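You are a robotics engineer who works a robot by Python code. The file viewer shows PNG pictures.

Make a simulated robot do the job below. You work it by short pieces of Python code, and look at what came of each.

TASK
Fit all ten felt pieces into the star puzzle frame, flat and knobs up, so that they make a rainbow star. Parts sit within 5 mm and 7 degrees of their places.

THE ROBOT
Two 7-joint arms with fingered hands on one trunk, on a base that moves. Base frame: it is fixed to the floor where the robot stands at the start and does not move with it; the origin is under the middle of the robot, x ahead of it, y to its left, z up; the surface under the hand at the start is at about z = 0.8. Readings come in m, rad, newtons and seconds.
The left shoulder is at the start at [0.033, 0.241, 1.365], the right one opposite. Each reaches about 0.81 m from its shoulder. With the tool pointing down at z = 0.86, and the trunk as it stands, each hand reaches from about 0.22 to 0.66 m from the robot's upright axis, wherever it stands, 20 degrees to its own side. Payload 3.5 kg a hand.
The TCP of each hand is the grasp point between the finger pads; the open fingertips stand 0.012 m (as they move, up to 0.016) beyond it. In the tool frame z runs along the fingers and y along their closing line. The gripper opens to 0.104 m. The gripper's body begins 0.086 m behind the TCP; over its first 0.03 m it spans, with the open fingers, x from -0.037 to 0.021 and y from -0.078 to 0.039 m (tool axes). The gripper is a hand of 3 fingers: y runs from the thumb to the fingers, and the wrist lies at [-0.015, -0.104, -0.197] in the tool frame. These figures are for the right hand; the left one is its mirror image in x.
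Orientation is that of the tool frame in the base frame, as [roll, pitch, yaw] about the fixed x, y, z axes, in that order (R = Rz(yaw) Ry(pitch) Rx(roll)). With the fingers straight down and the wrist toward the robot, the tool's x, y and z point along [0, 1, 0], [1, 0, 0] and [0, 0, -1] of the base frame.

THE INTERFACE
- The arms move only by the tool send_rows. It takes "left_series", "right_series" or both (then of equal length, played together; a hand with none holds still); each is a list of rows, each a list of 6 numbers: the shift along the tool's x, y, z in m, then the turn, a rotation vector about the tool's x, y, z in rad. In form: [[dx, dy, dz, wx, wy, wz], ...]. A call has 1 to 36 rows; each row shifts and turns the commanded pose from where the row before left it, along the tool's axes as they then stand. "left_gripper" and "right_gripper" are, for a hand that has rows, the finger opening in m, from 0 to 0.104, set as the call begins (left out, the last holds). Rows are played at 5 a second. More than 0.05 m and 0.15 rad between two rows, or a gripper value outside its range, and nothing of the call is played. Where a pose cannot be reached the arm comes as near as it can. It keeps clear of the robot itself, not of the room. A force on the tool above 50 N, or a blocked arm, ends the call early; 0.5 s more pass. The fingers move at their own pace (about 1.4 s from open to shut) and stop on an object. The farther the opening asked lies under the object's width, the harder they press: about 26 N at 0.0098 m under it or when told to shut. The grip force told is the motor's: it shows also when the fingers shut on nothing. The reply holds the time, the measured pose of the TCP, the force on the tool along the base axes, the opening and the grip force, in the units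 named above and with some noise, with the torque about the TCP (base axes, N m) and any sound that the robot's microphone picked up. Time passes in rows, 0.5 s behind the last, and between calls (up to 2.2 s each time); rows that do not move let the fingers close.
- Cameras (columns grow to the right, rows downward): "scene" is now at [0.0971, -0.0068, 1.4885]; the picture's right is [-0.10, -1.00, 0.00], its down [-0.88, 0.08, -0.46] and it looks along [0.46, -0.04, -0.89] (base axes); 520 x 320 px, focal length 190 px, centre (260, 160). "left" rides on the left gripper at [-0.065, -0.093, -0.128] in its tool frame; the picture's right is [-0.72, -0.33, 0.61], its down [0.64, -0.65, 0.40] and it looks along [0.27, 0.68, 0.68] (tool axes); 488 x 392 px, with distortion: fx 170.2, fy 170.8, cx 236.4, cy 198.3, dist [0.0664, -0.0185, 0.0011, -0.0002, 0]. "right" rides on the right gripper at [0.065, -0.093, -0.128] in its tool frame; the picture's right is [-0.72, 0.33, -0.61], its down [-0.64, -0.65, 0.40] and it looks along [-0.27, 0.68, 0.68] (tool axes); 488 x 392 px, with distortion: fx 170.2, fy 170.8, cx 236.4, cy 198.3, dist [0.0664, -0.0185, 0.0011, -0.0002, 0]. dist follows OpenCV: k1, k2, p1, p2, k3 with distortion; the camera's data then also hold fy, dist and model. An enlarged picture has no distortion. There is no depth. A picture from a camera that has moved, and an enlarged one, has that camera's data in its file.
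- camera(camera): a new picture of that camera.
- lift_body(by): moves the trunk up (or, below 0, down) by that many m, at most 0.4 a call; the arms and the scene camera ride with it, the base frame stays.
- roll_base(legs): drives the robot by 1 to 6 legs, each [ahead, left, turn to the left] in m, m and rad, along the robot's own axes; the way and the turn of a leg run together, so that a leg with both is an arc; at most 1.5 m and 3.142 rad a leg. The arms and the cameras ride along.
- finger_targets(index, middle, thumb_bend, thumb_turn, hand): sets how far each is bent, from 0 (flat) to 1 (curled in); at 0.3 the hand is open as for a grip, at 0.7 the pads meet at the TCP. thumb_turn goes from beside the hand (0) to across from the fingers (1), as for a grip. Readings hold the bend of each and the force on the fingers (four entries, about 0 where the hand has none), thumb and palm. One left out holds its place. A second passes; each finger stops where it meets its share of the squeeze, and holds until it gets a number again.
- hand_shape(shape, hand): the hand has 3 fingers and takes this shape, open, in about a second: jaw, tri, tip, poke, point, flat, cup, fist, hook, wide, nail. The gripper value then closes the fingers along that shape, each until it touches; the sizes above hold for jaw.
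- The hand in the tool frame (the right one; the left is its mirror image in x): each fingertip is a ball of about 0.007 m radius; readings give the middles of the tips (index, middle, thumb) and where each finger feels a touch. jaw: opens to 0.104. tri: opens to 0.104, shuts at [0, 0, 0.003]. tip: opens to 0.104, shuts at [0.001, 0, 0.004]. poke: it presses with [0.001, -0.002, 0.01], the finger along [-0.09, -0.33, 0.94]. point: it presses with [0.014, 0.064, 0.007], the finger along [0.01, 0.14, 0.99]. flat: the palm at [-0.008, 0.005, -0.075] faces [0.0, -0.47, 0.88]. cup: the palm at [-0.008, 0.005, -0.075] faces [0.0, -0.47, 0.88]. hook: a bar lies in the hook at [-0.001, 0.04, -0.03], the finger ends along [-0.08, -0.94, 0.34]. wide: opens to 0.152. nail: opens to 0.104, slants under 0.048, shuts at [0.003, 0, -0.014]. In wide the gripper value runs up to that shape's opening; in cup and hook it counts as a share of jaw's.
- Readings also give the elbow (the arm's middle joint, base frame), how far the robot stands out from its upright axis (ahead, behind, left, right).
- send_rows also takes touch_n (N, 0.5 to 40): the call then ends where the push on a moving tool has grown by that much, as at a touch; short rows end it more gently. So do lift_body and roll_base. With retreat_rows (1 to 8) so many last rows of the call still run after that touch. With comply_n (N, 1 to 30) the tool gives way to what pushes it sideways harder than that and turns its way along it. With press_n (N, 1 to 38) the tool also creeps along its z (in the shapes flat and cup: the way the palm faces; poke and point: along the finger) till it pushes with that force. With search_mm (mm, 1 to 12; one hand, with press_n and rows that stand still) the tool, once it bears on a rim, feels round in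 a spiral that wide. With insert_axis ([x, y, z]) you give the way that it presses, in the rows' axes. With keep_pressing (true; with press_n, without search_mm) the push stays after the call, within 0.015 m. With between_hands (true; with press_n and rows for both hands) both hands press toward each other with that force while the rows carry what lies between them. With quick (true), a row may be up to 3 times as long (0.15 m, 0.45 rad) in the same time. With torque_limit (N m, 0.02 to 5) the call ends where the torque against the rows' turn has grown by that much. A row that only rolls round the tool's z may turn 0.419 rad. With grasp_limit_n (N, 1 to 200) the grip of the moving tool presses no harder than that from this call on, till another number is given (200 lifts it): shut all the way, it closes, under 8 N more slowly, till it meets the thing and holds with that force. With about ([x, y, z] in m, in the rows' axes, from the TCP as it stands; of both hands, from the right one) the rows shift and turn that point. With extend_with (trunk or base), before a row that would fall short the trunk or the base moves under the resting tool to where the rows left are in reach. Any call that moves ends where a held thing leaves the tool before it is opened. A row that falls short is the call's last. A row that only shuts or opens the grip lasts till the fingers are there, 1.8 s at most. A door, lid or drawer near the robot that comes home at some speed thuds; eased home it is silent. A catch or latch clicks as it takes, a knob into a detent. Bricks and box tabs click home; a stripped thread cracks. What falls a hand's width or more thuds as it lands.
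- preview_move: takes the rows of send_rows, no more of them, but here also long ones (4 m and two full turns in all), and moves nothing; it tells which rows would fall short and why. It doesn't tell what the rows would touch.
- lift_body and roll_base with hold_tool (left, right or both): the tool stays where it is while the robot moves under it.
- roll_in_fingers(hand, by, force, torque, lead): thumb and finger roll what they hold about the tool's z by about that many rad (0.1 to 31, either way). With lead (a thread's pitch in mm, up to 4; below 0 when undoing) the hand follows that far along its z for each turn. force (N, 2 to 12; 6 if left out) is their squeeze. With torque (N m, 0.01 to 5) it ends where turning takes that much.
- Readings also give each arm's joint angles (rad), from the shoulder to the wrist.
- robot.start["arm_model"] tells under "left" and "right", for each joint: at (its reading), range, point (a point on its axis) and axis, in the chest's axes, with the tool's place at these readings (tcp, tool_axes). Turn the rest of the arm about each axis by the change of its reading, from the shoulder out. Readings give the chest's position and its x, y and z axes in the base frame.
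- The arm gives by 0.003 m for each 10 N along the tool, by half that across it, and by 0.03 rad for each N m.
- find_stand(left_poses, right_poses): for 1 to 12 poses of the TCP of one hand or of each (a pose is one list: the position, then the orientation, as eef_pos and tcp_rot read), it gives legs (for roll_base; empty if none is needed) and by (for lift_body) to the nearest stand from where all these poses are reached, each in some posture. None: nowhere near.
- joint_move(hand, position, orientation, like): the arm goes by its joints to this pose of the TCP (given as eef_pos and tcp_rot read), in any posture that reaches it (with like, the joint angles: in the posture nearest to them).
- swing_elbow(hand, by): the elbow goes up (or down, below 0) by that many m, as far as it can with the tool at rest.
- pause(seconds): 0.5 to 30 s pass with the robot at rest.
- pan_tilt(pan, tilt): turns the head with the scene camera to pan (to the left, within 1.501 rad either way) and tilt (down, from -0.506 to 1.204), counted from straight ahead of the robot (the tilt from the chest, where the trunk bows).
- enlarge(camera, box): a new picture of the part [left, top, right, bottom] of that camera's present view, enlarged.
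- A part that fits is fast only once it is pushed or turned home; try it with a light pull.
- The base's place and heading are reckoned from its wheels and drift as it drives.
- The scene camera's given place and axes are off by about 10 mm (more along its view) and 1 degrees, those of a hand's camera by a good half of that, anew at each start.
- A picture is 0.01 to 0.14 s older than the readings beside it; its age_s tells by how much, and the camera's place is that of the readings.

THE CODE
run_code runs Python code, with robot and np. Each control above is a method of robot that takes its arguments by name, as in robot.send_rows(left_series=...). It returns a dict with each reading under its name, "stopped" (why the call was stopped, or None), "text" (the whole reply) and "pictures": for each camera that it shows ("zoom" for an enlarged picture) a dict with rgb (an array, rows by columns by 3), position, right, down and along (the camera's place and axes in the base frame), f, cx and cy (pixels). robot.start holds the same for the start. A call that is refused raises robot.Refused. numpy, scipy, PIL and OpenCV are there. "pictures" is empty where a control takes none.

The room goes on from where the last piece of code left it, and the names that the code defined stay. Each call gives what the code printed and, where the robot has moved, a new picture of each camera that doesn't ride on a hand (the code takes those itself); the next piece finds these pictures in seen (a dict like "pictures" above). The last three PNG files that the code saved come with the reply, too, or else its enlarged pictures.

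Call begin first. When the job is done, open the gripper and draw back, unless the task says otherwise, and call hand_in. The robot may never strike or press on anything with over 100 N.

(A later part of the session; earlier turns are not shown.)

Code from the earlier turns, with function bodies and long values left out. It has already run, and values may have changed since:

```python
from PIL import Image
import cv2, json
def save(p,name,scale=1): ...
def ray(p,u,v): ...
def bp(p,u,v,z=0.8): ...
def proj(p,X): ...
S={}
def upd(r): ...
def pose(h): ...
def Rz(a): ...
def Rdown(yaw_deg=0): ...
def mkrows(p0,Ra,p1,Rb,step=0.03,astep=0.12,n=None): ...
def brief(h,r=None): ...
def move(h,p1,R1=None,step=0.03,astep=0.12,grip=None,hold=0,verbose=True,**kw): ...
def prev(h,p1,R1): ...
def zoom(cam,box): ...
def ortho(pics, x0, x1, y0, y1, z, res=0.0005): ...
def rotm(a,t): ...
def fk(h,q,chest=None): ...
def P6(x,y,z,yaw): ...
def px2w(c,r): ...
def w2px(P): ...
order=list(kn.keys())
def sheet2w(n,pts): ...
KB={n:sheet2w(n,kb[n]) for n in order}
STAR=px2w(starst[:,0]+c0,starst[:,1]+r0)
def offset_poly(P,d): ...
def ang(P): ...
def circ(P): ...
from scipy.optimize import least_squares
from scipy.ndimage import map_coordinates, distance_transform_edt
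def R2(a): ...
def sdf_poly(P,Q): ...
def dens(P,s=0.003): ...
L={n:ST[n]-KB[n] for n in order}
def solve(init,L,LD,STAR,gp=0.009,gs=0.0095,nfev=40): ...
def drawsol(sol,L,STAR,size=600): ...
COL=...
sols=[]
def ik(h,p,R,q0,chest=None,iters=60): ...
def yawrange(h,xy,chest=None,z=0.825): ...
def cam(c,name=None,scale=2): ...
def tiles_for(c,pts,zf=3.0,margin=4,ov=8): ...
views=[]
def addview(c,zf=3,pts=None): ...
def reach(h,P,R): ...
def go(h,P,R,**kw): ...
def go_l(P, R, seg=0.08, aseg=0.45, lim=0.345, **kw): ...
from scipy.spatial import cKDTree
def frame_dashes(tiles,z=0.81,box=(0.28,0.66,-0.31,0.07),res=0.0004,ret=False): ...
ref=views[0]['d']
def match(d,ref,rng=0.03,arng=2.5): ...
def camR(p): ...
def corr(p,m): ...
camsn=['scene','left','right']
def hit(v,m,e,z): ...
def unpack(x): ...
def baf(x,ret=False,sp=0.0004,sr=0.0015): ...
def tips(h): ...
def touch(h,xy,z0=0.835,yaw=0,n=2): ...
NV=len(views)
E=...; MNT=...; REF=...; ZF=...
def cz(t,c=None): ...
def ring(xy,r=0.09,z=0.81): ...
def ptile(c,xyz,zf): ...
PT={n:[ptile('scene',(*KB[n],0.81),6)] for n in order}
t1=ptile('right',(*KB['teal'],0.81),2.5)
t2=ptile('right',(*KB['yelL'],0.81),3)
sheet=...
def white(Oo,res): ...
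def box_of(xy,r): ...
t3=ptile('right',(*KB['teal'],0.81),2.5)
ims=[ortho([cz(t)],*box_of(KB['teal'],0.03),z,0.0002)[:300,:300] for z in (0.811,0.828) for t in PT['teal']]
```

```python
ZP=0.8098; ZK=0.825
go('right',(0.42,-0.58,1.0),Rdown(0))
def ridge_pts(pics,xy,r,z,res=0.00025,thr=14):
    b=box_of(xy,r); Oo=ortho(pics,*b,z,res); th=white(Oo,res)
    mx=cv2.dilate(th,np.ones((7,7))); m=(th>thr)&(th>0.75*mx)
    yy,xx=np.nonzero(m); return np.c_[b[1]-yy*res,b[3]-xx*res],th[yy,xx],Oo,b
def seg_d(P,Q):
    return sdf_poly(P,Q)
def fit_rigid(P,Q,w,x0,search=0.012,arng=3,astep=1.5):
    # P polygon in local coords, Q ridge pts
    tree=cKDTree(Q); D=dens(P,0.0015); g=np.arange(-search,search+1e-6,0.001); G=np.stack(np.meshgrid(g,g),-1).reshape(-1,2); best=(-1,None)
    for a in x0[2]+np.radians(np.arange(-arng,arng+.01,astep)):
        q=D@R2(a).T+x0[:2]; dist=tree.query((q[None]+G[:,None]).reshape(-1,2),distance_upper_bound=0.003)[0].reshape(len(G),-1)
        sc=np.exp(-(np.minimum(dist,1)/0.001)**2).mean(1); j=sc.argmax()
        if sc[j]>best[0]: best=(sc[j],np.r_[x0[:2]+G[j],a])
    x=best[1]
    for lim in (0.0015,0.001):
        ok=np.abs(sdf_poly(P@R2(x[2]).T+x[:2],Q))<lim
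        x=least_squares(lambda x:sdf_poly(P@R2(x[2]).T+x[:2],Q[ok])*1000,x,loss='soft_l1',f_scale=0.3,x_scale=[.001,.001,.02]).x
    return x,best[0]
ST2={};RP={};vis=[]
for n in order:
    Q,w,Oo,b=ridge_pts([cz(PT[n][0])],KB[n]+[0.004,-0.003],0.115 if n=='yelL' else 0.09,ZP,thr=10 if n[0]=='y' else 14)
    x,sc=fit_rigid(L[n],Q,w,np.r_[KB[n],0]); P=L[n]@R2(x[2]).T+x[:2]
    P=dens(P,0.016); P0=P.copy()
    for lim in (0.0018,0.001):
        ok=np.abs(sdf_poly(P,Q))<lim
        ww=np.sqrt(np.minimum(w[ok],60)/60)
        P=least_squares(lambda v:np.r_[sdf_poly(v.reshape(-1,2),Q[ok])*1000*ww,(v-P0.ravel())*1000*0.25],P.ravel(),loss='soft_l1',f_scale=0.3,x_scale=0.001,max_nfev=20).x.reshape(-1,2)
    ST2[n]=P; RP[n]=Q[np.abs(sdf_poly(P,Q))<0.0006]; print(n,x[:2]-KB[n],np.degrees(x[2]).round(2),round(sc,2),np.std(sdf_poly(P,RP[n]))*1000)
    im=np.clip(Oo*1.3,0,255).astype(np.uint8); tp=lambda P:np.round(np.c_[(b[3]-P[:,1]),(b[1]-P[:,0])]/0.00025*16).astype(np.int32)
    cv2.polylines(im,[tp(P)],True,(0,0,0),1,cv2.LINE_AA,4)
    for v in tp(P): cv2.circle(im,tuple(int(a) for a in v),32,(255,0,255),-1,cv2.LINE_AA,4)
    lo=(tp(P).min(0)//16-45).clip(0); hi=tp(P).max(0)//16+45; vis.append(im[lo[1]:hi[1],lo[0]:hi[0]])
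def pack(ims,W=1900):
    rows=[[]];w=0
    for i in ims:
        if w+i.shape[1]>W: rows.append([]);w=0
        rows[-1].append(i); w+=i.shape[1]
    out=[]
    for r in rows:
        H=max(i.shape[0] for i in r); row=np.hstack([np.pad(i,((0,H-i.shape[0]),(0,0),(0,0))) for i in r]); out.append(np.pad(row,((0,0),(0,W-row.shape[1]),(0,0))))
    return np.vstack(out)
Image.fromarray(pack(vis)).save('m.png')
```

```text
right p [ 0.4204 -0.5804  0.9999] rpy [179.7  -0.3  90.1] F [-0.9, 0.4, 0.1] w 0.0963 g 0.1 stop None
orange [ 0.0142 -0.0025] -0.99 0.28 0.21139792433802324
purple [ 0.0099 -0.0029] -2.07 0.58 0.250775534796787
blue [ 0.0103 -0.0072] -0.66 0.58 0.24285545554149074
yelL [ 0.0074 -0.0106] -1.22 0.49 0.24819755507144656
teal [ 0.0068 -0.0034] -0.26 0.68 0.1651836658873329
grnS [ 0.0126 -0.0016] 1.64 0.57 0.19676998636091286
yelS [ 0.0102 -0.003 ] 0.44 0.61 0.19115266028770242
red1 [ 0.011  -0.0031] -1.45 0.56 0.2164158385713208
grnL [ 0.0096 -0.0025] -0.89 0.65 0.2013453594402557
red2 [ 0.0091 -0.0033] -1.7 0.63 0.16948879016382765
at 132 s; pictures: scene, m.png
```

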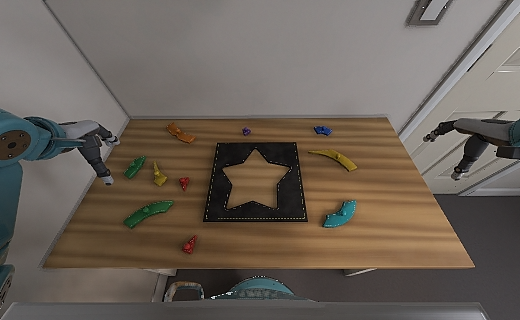

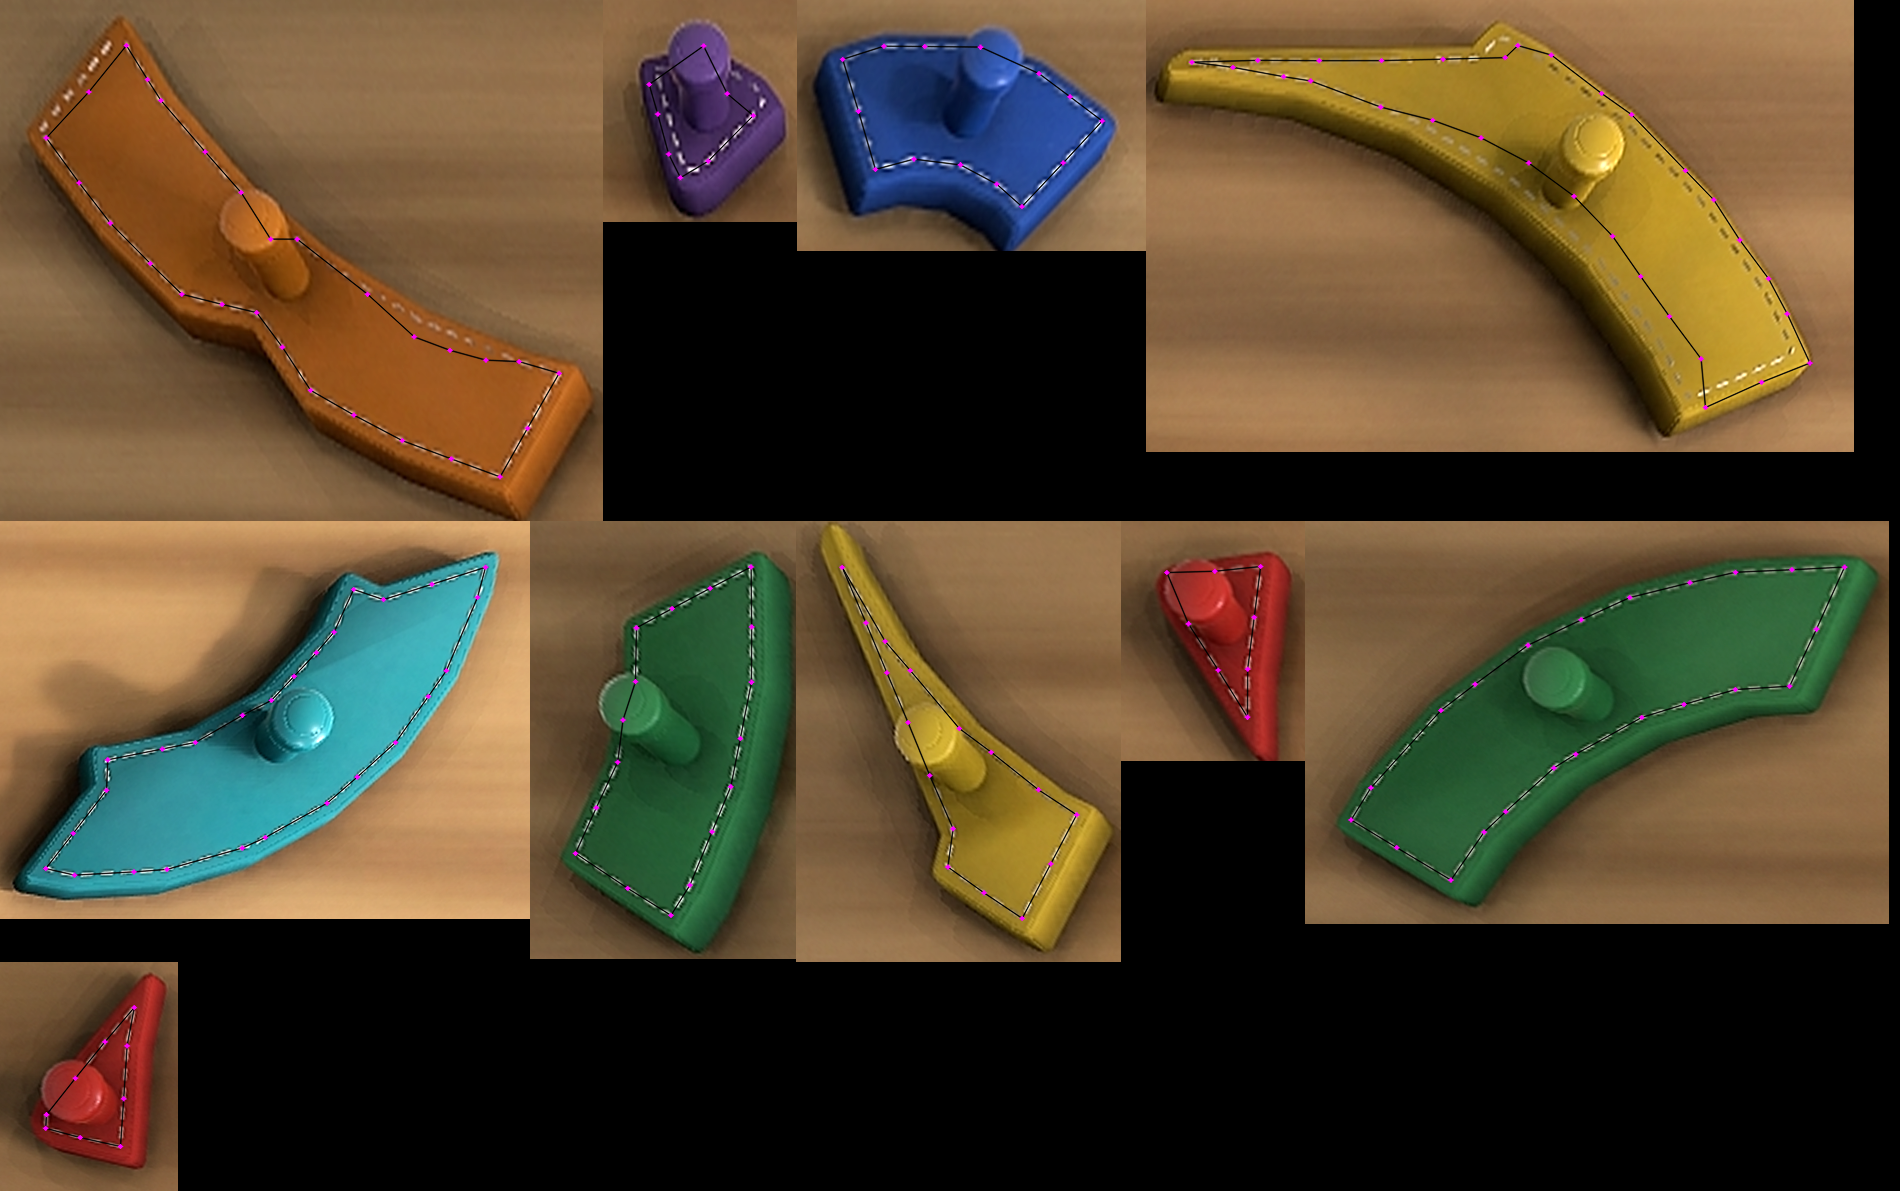

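```python
def crop_origin(n):
    b=box_of(KB[n]+[0.004,-0.003],0.115 if n=='yelL' else 0.09); P=ST2[n]
    t=np.round(np.c_[(b[3]-P[:,1]),(b[1]-P[:,0])]/0.00025*16).astype(np.int32); lo=(t.min(0)//16-45).clip(0)
    return np.array([b[1]-lo[1]*0.00025,b[3]-lo[0]*0.00025])
MO={'orange':(0,0),'purple':(603,0),'blue':(797,0),'yelL':(1146,0),'teal':(0,521),'grnS':(530,521),'yelS':(796,521),'red1':(1121,521),'grnL':(1305,521),'red2':(0,962)}
CO={n:crop_origin(n) for n in order}
def m2w(n,pts):
    pts=np.array(pts,float)-MO[n]; return CO[n]-pts[...,::-1]*0.00025
ktop={'orange':(250,218),'purple':(698,47),'blue':(994,54),'yelL':(1594,141),'teal':(303,717),'grnS':(629,702),'yelS':(925,731),'red1':(1193,589),'grnL':(1554,675),'red2':(70,1089)}
KN={}
for n in order:
    o=cz(PT[n][0])['position']; P=np.r_[m2w(n,ktop[n]),ZP]; KN[n]=(o+(P-o)*(ZK-0.001-o[2])/(ZP-o[2]))[:2]
print(KN)
ST2['orange']=m2w('orange',[(119,32),(148,79),(161,100),(205,151),(245,193),(300,241),(367,287),(435,326),(490,350),(560,373),(500,477),(451,459),(402,440),(353,414),(311,391),(257,313),(181,294),(150,263),(110,222),(79,183),(42,132)])
ST2['purple']=m2w('purple',[(654,70),(700,62),(740,75),(765,102),(700,167),(685,172)])
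ST2['yelL']=m2w('yelL',[(1192,62),(1482,58),(1500,37),(1560,63),(1625,113),(1690,183),(1750,270),(1793,350),(1690,400),(1662,345),(1612,280),(1560,228),(1500,181),(1440,143),(1380,110),(1310,83)])
ims=[]
for P,y,ns in [((0.57,-0.44,0.90),-55,['blue']),((0.50,-0.42,0.90),-55,['yelL']),((0.57,-0.12,0.90),-40,['purple'])]:
    if go('right',P,Rdown(y),hold=5):
        for n in ns:
            t=ptile('right',(*KN[n],0.81),2 if n=='yelL' else 4); PT[n].append(t); ims.append(ortho([cz(t)],*box_of(KN[n],0.11 if n=='yelL' else 0.05),ZP,0.00025))
Image.fromarray(pack(ims)).save('m.png')
```

```text
{'orange': array([0.6924, 0.1999]), 'purple': array([ 0.7004, -0.077 ]), 'blue': array([ 0.7032, -0.3955]), 'yelL': array([ 0.5589, -0.418 ]), 'teal': array([ 0.3449, -0.3815]), 'grnS': array([0.5251, 0.3188]), 'yelS': array([0.4885, 0.2209]), 'red1': array([0.4602, 0.1262]), 'grnL': array([0.3562, 0.2107]), 'red2': array([0.2539, 0.064 ])}
right p [ 0.5684 -0.4403  0.8983] rpy [-179.7    0.4   35.1] F [-0.3, 0.4, 0.0] w 0.0963 g 0.0 stop None
right p [ 0.5017 -0.4217  0.9   ] rpy [179.6   0.2  34.9] F [0.5, 0.9, -0.1] w 0.0963 g 0.1 stop None
right p [ 0.5694 -0.1192  0.9004] rpy [-179.9    0.1   50.2] F [-0.4, -0.1, 1.1] w 0.0963 g 0.0 stop None
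at 140 s; pictures: scene, m.png
```

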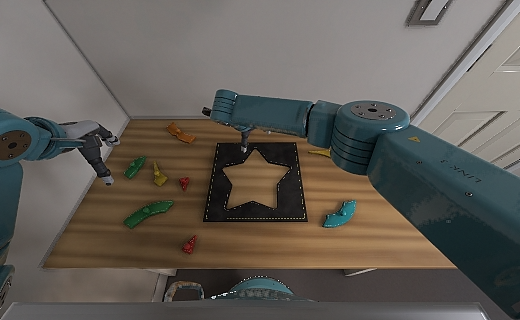

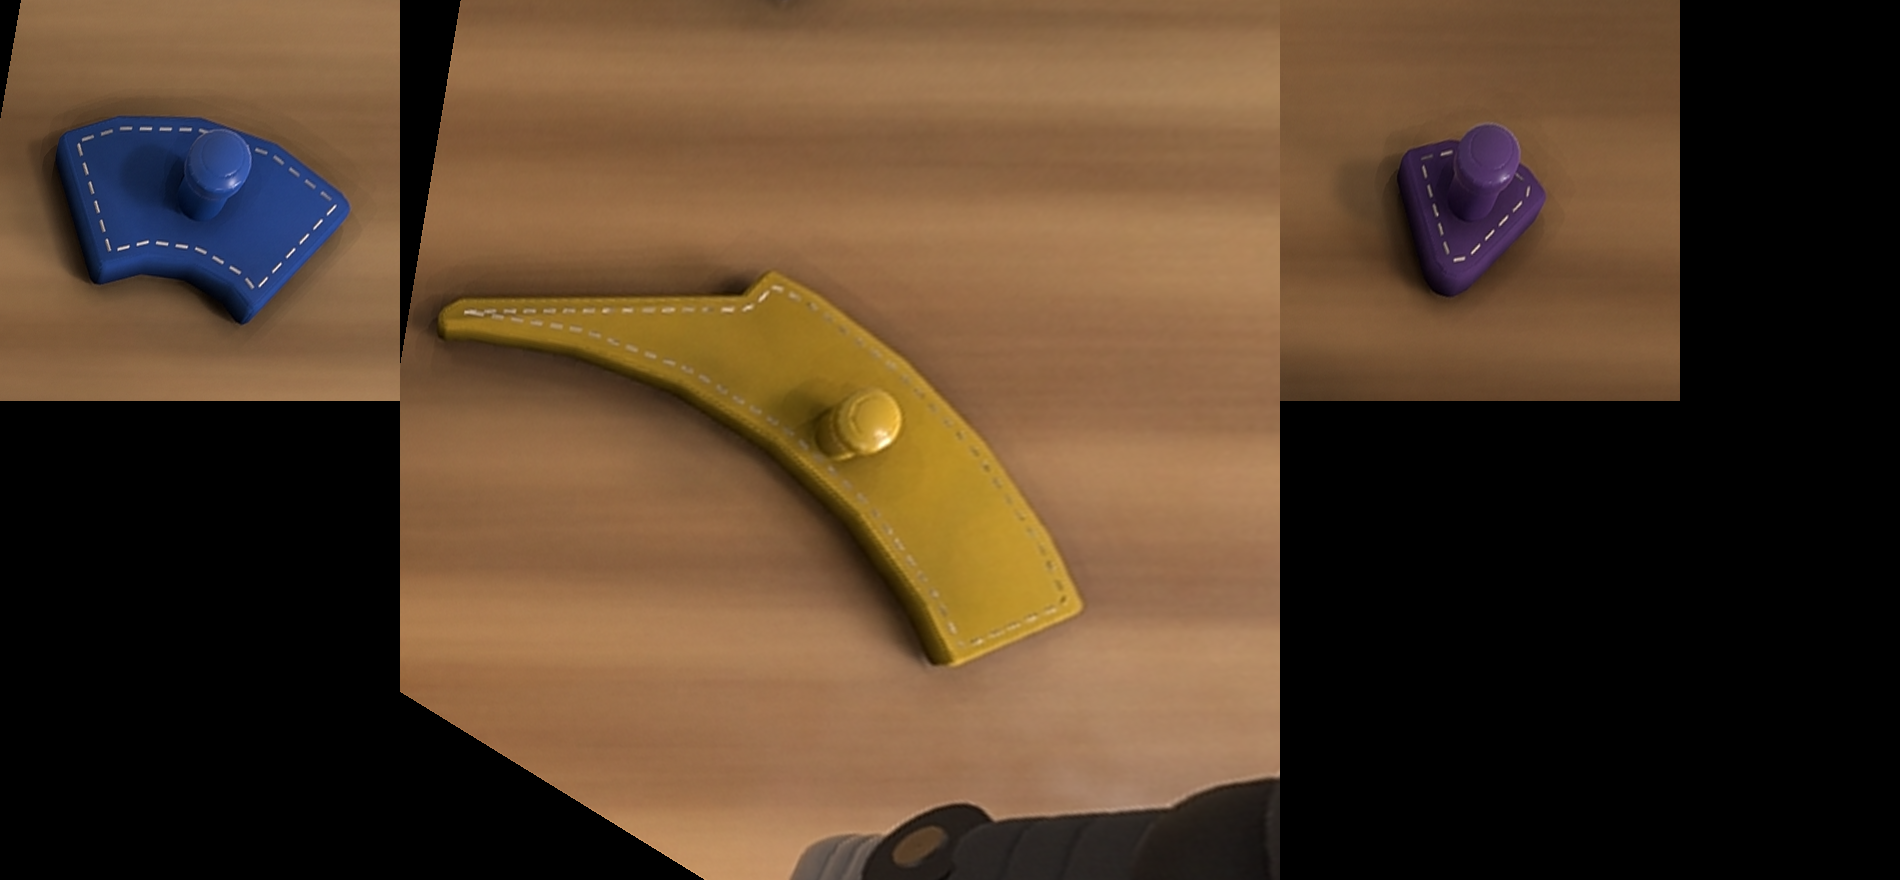

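```python
go('right',(0.45,-0.40,0.98),Rdown(-10))
def white(Oo,res):
    f=cv2.GaussianBlur(Oo.astype(np.float32),(0,0),0.00028/res)
    ks=int(0.0035/res)|1; k=cv2.getStructuringElement(cv2.MORPH_ELLIPSE,(ks,ks))
    g=f.min(2); a=g-cv2.morphologyEx(g,cv2.MORPH_OPEN,k)
    g=150*f.min(2)/(f.max(2)+15); b=g-cv2.morphologyEx(g,cv2.MORPH_OPEN,k)
    return 0.5*(a+b)
def refine(n,P,Q,w,sub=0.016):
    P=dens(P,sub); P0=P.copy()
    for lim in (0.0015,0.0009):
        ok=np.abs(sdf_poly(P,Q))<lim; ww=np.sqrt(np.minimum(w[ok],50)/50)
        P=least_squares(lambda v:np.r_[sdf_poly(v.reshape(-1,2),Q[ok])*1000*ww,(v-P0.ravel())*1000*0.4],P.ravel(),loss='soft_l1',f_scale=0.3,x_scale=0.001,max_nfev=20).x.reshape(-1,2)
    return P
def overlay(Oo,b,polys,res=0.00025,gain=1.3,crop=True,col=(0,0,0),pts=()):
    im=np.clip(Oo*gain,0,255).astype(np.uint8); tp=lambda P:np.round(np.c_[(b[3]-P[:,1]),(b[1]-P[:,0])]/res*16).astype(np.int32)
    for P in polys: cv2.polylines(im,[tp(P)],True,col,1,cv2.LINE_AA,4)
    for p in pts: cv2.circle(im,tuple(int(a) for a in tp(np.array([p]))[0]),32,(255,0,255),-1,cv2.LINE_AA,4)
    if crop:
        A=tp(np.vstack(polys)); lo=(A.min(0)//16-45).clip(0); hi=A.max(0)//16+45; im=im[lo[1]:hi[1],lo[0]:hi[0]]
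    return im
ST2['purple']=KN['purple']+0.05-(np.array([(1421,157),(1470,151),(1505,163),(1532,185),(1527,200),(1466,259),(1452,259)],float)-(1280,0))[:,::-1]*0.00025
vis=[];KN2=dict(KN)
for n,k in [('orange',0),('purple',1),('blue',1),('yelL',2)]:
    Q,w,Oo,b=ridge_pts([cz(PT[n][k])],KN[n],0.115 if n=='yelL' else 0.09,ZP,thr=7)
    x,sc=fit_rigid(ST2[n]-KN[n],Q,w,np.r_[KN[n],0],search=0.003,arng=0); print(n,x[:2]-KN[n],np.degrees(x[2]),sc)
    P=(ST2[n]-KN[n])@R2(x[2]).T+x[:2]
    if n!='purple': KN2[n]=x[:2]
    ST2[n]=refine(n,P,Q,w,0.025); vis.append(overlay(Oo,b,[ST2[n]],pts=[KN2[n]]))
for n,(c,r),off,rr in [('purple',(1490,151),1280,0.05),('blue',(221,157),0,0.05),('yelL',(873,417),400,0.11)]:
    o=cz(PT[n][-1])['position']; P=np.r_[KN[n]+rr-np.array([r,c-off])*0.00025,ZP]; k=(o+(P-o)*(ZK-0.001-o[2])/(ZP-o[2]))[:2]; print(n,k,KN2[n])
    KN2[n]=k if n=='purple' else (k+KN2[n])/2
# star stitch polygon
Cs=STAR.mean(0); x,sc=fit_rigid(STAR-Cs,REF,None,np.r_[Cs+[0.008,-0.003],0]); P=(STAR-Cs)@R2(x[2]).T+x[:2]
for lim in (0.004,0.0015,0.0006):
    ok=(np.abs(sdf_poly(P,REF))<lim)&(np.min(np.linalg.norm(REF[:,None]-P[None,::2],axis=2),1)>0.017)
    P=least_squares(lambda v:sdf_poly(v.reshape(-1,2),REF[ok])*1000,P.ravel(),loss='soft_l1',f_scale=0.3,x_scale=0.001).x.reshape(-1,2)
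STAR2=P; print(ok.sum(),np.std(sdf_poly(P,REF[ok]))*1000,STAR2,ang(STAR2))
bb=(0.32,0.63,-0.27,0.04)
Oo=ortho([cz(t) for t in views[6]['tiles']],*bb,ZF,0.0003); vis.append(overlay((255*(Oo/255.)**0.55).astype(np.uint8),bb,[STAR2],0.0003,1,False,(255,0,0)))
Image.fromarray(pack(vis)).save('m.png')
```

```text
right p [ 0.4498 -0.4004  0.9796] rpy [179.7  -0.2  79.8] F [0.0, 0.2, 0.6] w 0.0963 g 0.1 stop None
orange [0.0001 0.0003] -0.05946173150038098 0.7127618669998675
purple [0.     0.0005] -0.04408079910627791 0.6332326971438283
blue [ 0.0012 -0.0005] -0.2160244153686416 0.7881845383126784
yelL [ 0.0015 -0.0008] -0.06600643307100314 0.6169368380485422
purple [ 0.7014 -0.0748] [ 0.7004 -0.077 ]
blue [ 0.7045 -0.3958] [ 0.7044 -0.396 ]
yelL [ 0.5605 -0.4183] [ 0.5605 -0.4189]
125 0.08954273808929479 [[ 0.6196 -0.1158]
 [ 0.5412 -0.1676]
 [ 0.5192 -0.2552]
 [ 0.4437 -0.1952]
 [ 0.3497 -0.1928]
 [ 0.3828 -0.1113]
 [ 0.3487 -0.0208]
 [ 0.4444 -0.0365]
 [ 0.5187  0.0127]
 [ 0.5408 -0.0702]] [ 63.5379 137.5586  65.6299 143.065   69.4473 137.3323  60.0729 137.1437  71.4331 135.0215]
at 143 s; pictures: scene, m.png
```

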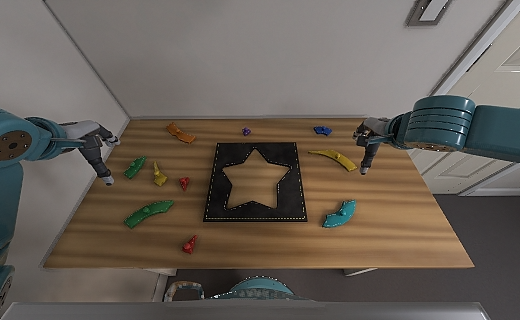

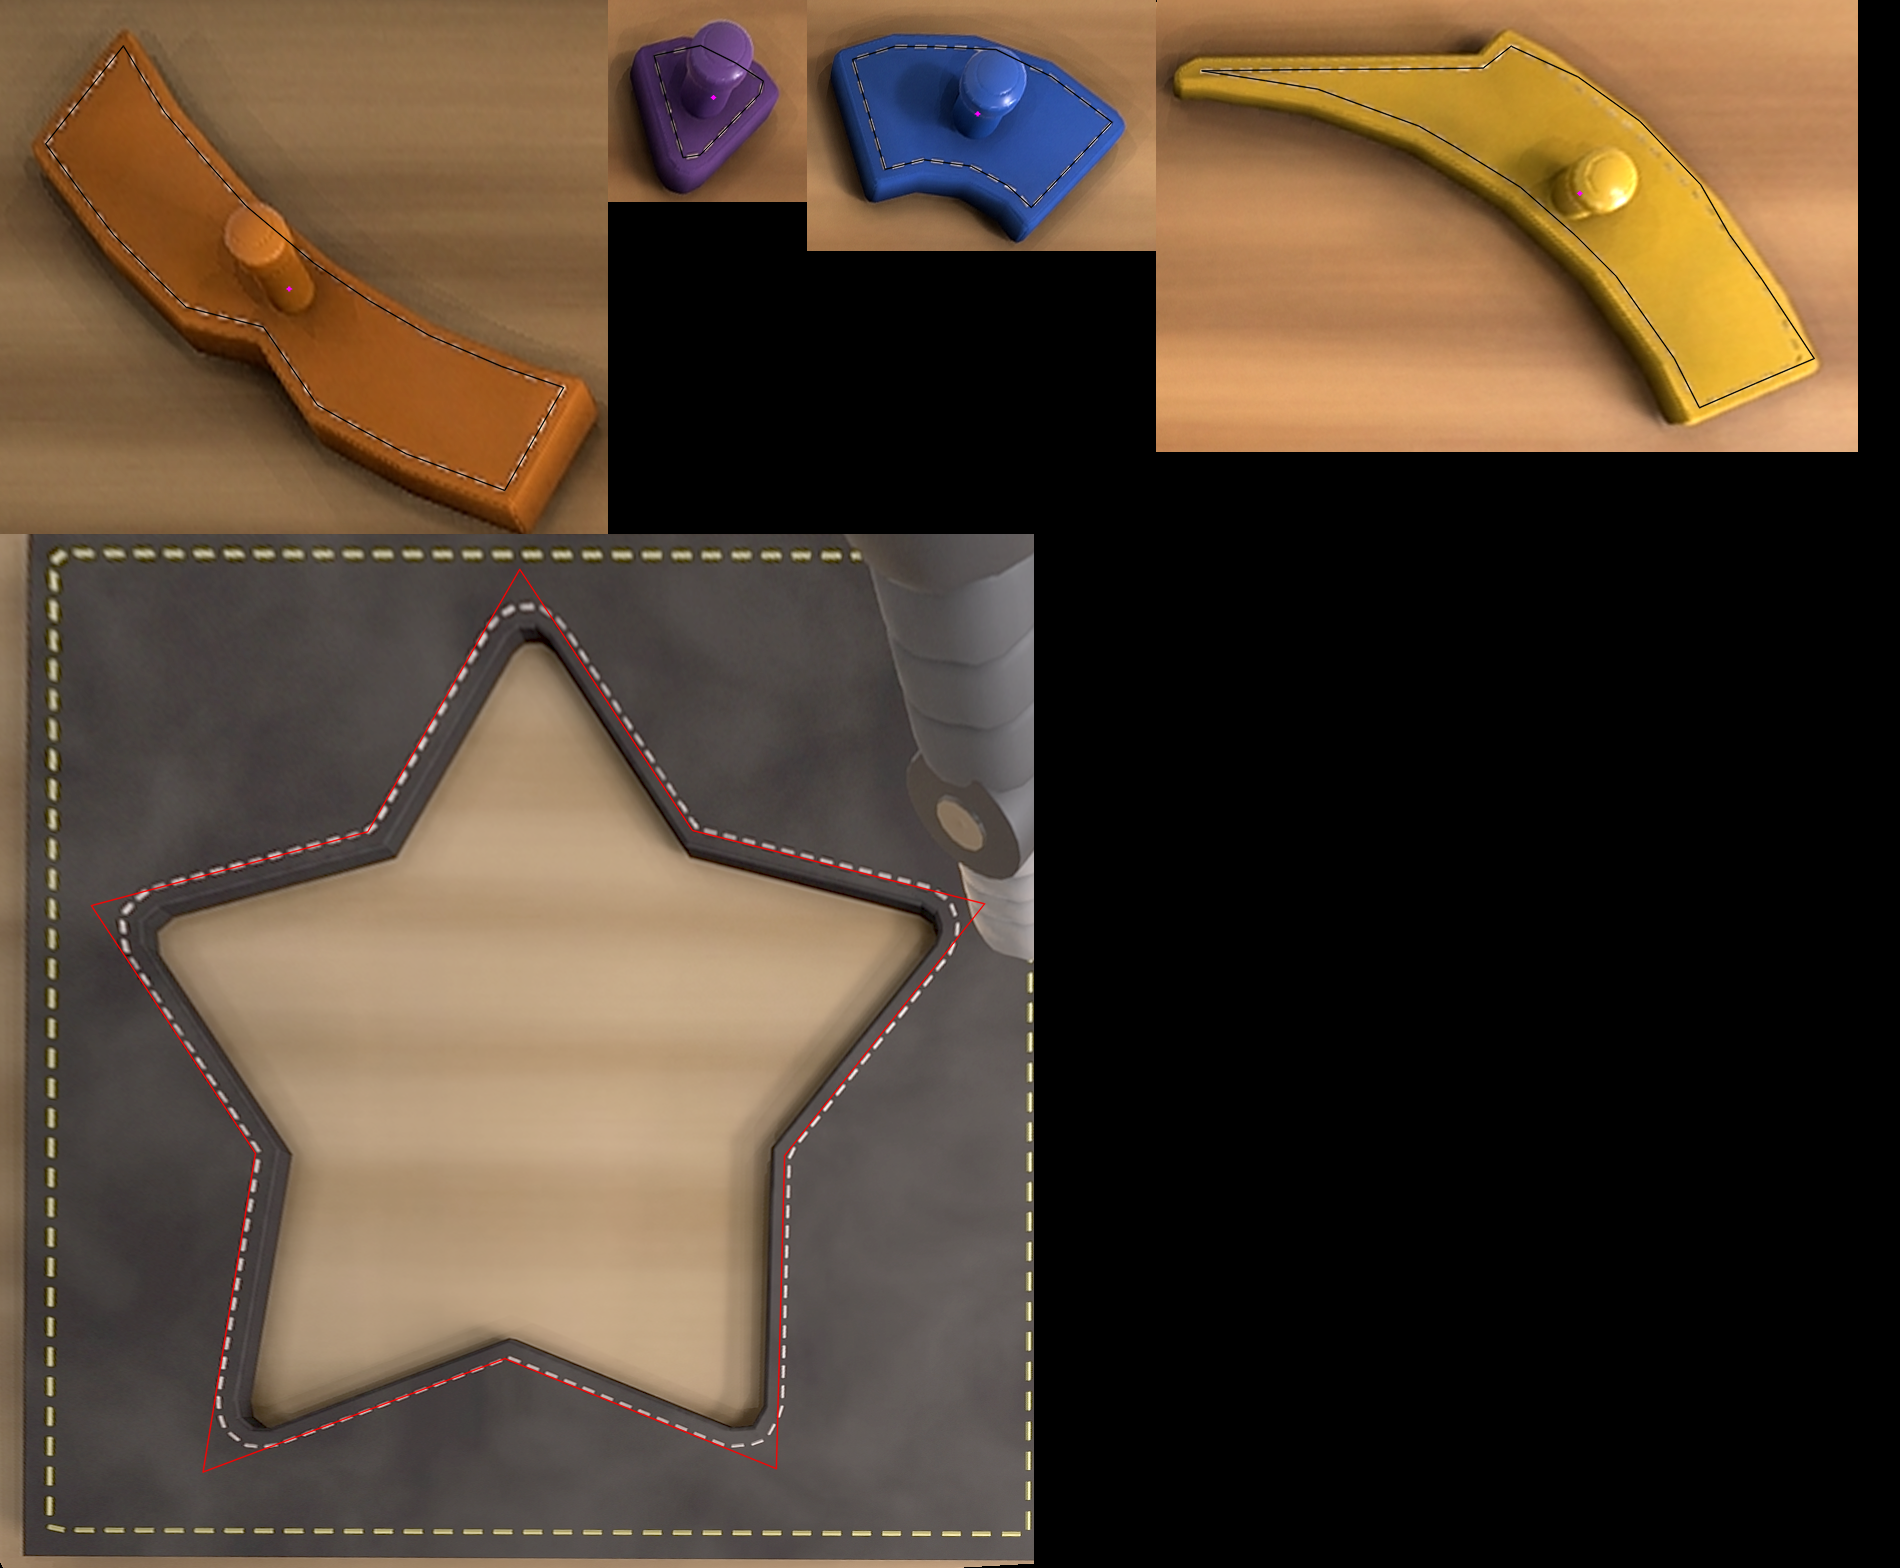

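```python
HUE={'orange':(24,13,0.66),'purple':(277,30,0.25),'blue':(221,20,0.5),'yelL':(48,10,0.66),'yelS':(48,10,0.66),'teal':(184,20,0.45),'grnS':(137,25,0.35),'grnL':(137,25,0.35),'red1':(358,13,0.55),'red2':(358,13,0.55)}
def cmask(Oo,n,res):
    hsv=cv2.cvtColor(cv2.GaussianBlur(Oo,(0,0),1).astype(np.float32)/255,cv2.COLOR_RGB2HSV); h0,dh,s0=HUE[n]
    m=(np.abs((hsv[...,0]-h0+180)%360-180)<dh)&(hsv[...,1]>s0)&(hsv[...,2]>0.1)
    k=lambda d:cv2.getStructuringElement(cv2.MORPH_ELLIPSE,(int(d/res)|1,)*2)
    m=cv2.morphologyEx(m.astype(np.uint8),cv2.MORPH_OPEN,k(0.0008))
    return cv2.morphologyEx(m,cv2.MORPH_CLOSE,k(0.0035)),k
def ridge_pts(pics,xy,r,z,n,res=0.00025,thr=7,ero=0.0026):
    b=box_of(xy,r); Oo=ortho(pics,*b,z,res); th=white(Oo,res)
    cm,k=cmask(Oo,n,res); cm=cv2.erode(cm,k(ero))>0
    mx=cv2.dilate(th*cm,np.ones((7,7))); m=(th>thr)&(th>0.75*mx)&cm
    yy,xx=np.nonzero(m); return np.c_[b[1]-yy*res,b[3]-xx*res],th[yy,xx],Oo,b
ST2['yelL']=KN['yelL']+0.11-(np.array([(465,312),(752,309),(774,286),(830,314),(897,363),(970,445),(1037,545),(1064,606),(962,645),(940,603),(878,510),(790,428),(690,368),(595,332)],float)-(400,0))[:,::-1]*0.00025
ST2['orange']=m2w('orange',[(119,32),(148,79),(161,100),(205,151),(245,193),(300,241),(367,290),(435,326),(490,350),(560,373),(500,477),(402,440),(311,391),(257,313),(181,294),(110,222),(42,132)])
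vis=[]
for n,k in [('orange',0),('yelL',2)]:
    Q,w,Oo,b=ridge_pts([cz(PT[n][k])],KN[n],0.115 if n=='yelL' else 0.09,ZP,n)
    ST2[n]=refine(n,ST2[n],Q,w,0.03)
    im=overlay(Oo,b,[ST2[n]],gain=1.1,pts=[KN2[n]]); vis.append(cv2.resize(im,None,fx=1.4,fy=1.4))
    Z=np.zeros_like(Oo); Z[np.round((b[1]-Q[:,0])/0.00025).astype(int),np.round((b[3]-Q[:,1])/0.00025).astype(int)]=255
    vis.append(cv2.resize(overlay(Z,b,[ST2[n]],col=(255,0,0)),None,fx=1.3,fy=1.3))
Image.fromarray(pack(vis,1950)).save('m.png')
```

```text
at 143 s; pictures: m.png
```

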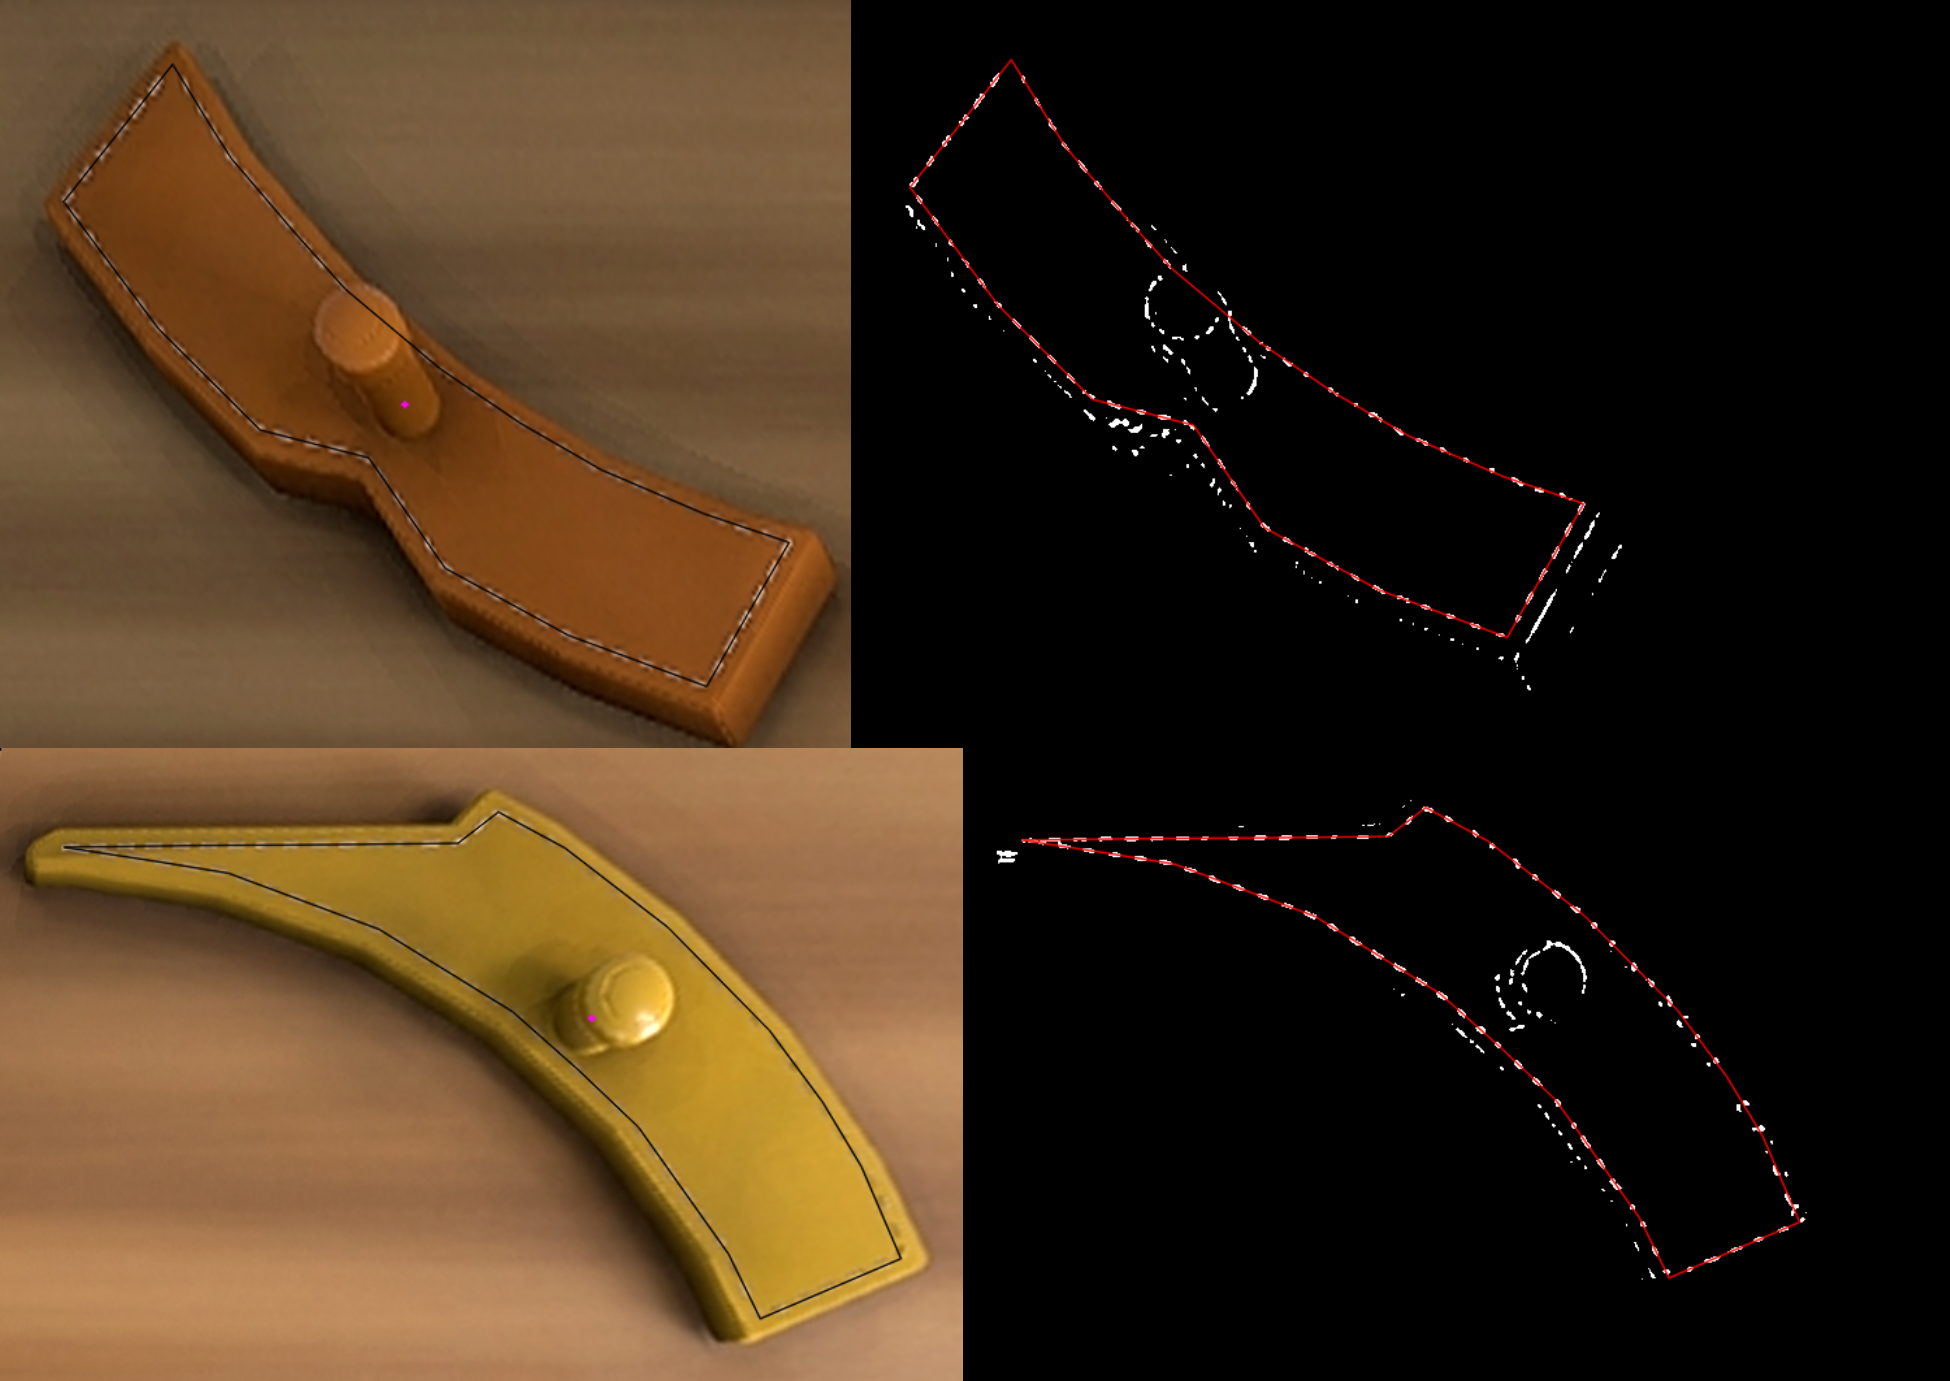

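```python
L2={n:ST2[n]-KN2[n] for n in order}; LD2={n:dens(L2[n],0.005) for n in order}
def solve2(init,g0=(0.0085,0.010),nfev=40,loss='soft_l1',fs=0.4):
    names=list(init)
    def f(x,ret=False):
        X=x[:-2].reshape(-1,3); gp,gs=x[-2:]; W={n:(L2[n]@R2(X[i,2]).T+X[i,:2]) for i,n in enumerate(names)}; res=[]
        for i,n in enumerate(names):
            Q=LD2[n]@R2(X[i,2]).T+X[i,:2]
            a=-sdf_poly(STAR2,Q)-gs; b=np.min([sdf_poly(W[m],Q) for m in names if m!=n and np.linalg.norm(W[m].mean(0)-W[n].mean(0))<0.16],0)-gp
            res.append(np.minimum(a,b)*1000)
        return res if ret else np.concatenate(res)
    s=least_squares(f,np.r_[np.concatenate([init[n] for n in names]),g0],x_scale=np.r_[np.tile([1,1,20],len(names)),1,1]*0.001,max_nfev=nfev,loss=loss,f_scale=fs)
    return {n:s.x[:-2].reshape(-1,3)[i] for i,n in enumerate(names)},s.x[-2:],s.fun,dict(zip(names,f(s.x,True)))
def outline(n,d=0.003):
    P=L2[n]; res=0.0001; lo=P.min(0)-0.02; sz=((P.max(0)+0.02-lo)/res).astype(int)
    g=np.zeros((sz[1],sz[0]),np.uint8); cv2.fillPoly(g,[np.round((P-lo)/res).astype(np.int32)],1)
    m=(distance_transform_edt(g==0)*res<d*1.5).astype(np.uint8); g2=np.zeros_like(g); cv2.fillPoly(g2,[np.round((offset_poly(P,d)-lo)/res).astype(np.int32)],1)
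    c=max(cv2.findContours(m&g2,cv2.RETR_EXTERNAL,cv2.CHAIN_APPROX_NONE)[0],key=len)
    return cv2.approxPolyDP(c,1.5,True)[:,0]*res+lo
OUT={n:outline(n) for n in order}
def drawsol2(sol,size=600):
    im=np.full((size,size,3),255,np.uint8); Cc=STAR2.mean(0)
    tp=lambda P:np.round((np.stack([(Cc[1]-P[:,1]),(Cc[0]-P[:,0])],1)/0.30*size+size/2)*16).astype(np.int32)
    cv2.polylines(im,[tp(offset_poly(STAR2,-0.004))],True,(0,0,0),1,cv2.LINE_AA,4)
    for n,x in sol.items():
        cv2.fillPoly(im,[tp(OUT[n]@R2(x[2]).T+x[:2])],COL[n],cv2.LINE_AA,4); cv2.circle(im,tuple(int(v) for v in tp(x[None,:2])[0]),int(0.0075/0.30*size*16),(0,0,0),1,cv2.LINE_AA,4)
    return im
sh=STAR2.mean(0)-STAR.mean(0); res5=[];ims=[]
for ti in range(5):
    # carry a layout round to each tip
    src=sols[1]; a=np.arctan2(*(STAR2[2*ti]-STAR2.mean(0))[::-1])-np.arctan2(*(STAR2[2]-STAR2.mean(0))[::-1])
    init={n:np.r_[R2(a)@(x[:2]+sh-STAR2.mean(0))+STAR2.mean(0),x[2]+a] for n,x in src.items()}
    for n,k in [('red2',(ti+3)%5),('red1',(ti+2)%5)]:
        oth=[L2[m]@R2(init[m][2]).T+init[m][:2] for m in ['orange']]
        def c1(x):
            Q=LD2[n]@R2(x[2]).T+x[:2]; return np.minimum(-sdf_poly(STAR2,Q)-0.010,sdf_poly(oth[0],Q)-0.0085)*1000
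        init[n]=min([least_squares(c1,np.r_[init[n][:2],aa],x_scale=[.001,.001,.02],max_nfev=20) for aa in np.radians(np.arange(0,360,30))],key=lambda s:s.cost).x
    so,g,fun,rs=solve2(init,nfev=25); res5.append((so,g,rs)); print(ti,g,'rms',np.sqrt(np.mean(fun**2)).round(2),'med',np.median(np.abs(fun)).round(2),fun.min().round(2),fun.max().round(2)); ims.append(drawsol2(so))
Image.fromarray(pack(ims,1800)).save('sol.png')
```

```text
0 [0.0078 0.0111] rms 1.41 med 0.27 -5.08 12.51
1 [0.0064 0.0125] rms 0.94 med 0.31 -3.56 4.46
Traceback (most recent call last):
  File "code31", line 38, in <module>
    so,g,fun,rs=solve2(init,nfev=25); res5.append((so,g,rs)); print(ti,g,'rms',np.sqrt(np.mean(fun**2)).round(2),'med',np.median(np.abs(fun)).round(2),fun.min().round(2),fun.max().round(2)); ims.append(drawsol2(so))
                ~~~~~~^^^^^^^^^^^^^^
  File "code31", line 12, in solve2
    s=least_squares(f,np.r_[np.concatenate([init[n] for n in names]),g0],x_scale=np.r_[np.tile([1,1,20],len(names)),1,1]*0.001,max_nfev=nfev,loss=loss,f_scale=fs)
  File "code31", line 9, in f
    a=-sdf_poly(STAR2,Q)-gs; b=np.min([sdf_poly(W[m],Q) for m in names if m!=n and np.linalg.norm(W[m].mean(0)-W[n].mean(0))<0.16],0)-gp
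                               ~~~~~~^^^^^^^^^^^^^^^^^^^^^^^^^^^^^^^^^^^^^^^^^^^^^^^^^^^^^^^^^^^^^^^^^^^^^^^^^^^^^^^^^^^^^^^^^^^^^^^^
ValueError: zero-size array to reduction operation minimum which has no identity
at 143 s; pictures: none, as the robot has not moved
```

```python
for so,g,rs in res5:
    print({n:(r.min().round(1),r.max().round(1)) for n,r in rs.items()})
Image.fromarray(pack([drawsol2(r[0],850) for r in res5],1800)).save('sol.png')
```

```text
{'blue': (np.float64(-1.7), np.float64(0.2)), 'teal': (np.float64(-1.6), np.float64(1.0)), 'orange': (np.float64(-5.1), np.float64(12.5)), 'yelL': (np.float64(-0.6), np.float64(1.2)), 'yelS': (np.float64(-0.8), np.float64(0.7)), 'grnL': (np.float64(-0.7), np.float64(1.1)), 'grnS': (np.float64(-0.8), np.float64(2.8)), 'purple': (np.float64(-2.2), np.float64(-0.0)), 'red1': (np.float64(-3.2), np.float64(1.1)), 'red2': (np.float64(-5.0), np.float64(7.6))}
{'blue': (np.float64(-1.8), np.float64(2.6)), 'teal': (np.float64(-1.5), np.float64(2.0)), 'orange': (np.float64(-3.6), np.float64(2.5)), 'yelL': (np.float64(-0.7), np.float64(2.4)), 'yelS': (np.float64(-1.2), np.float64(3.7)), 'grnL': (np.float64(-0.6), np.float64(0.6)), 'grnS': (np.float64(-0.9), np.float64(1.8)), 'purple': (np.float64(-2.0), np.float64(2.5)), 'red1': (np.float64(-1.3), np.float64(4.5)), 'red2': (np.float64(-3.3), np.float64(-0.1))}
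at 143 s; pictures: sol.png
```

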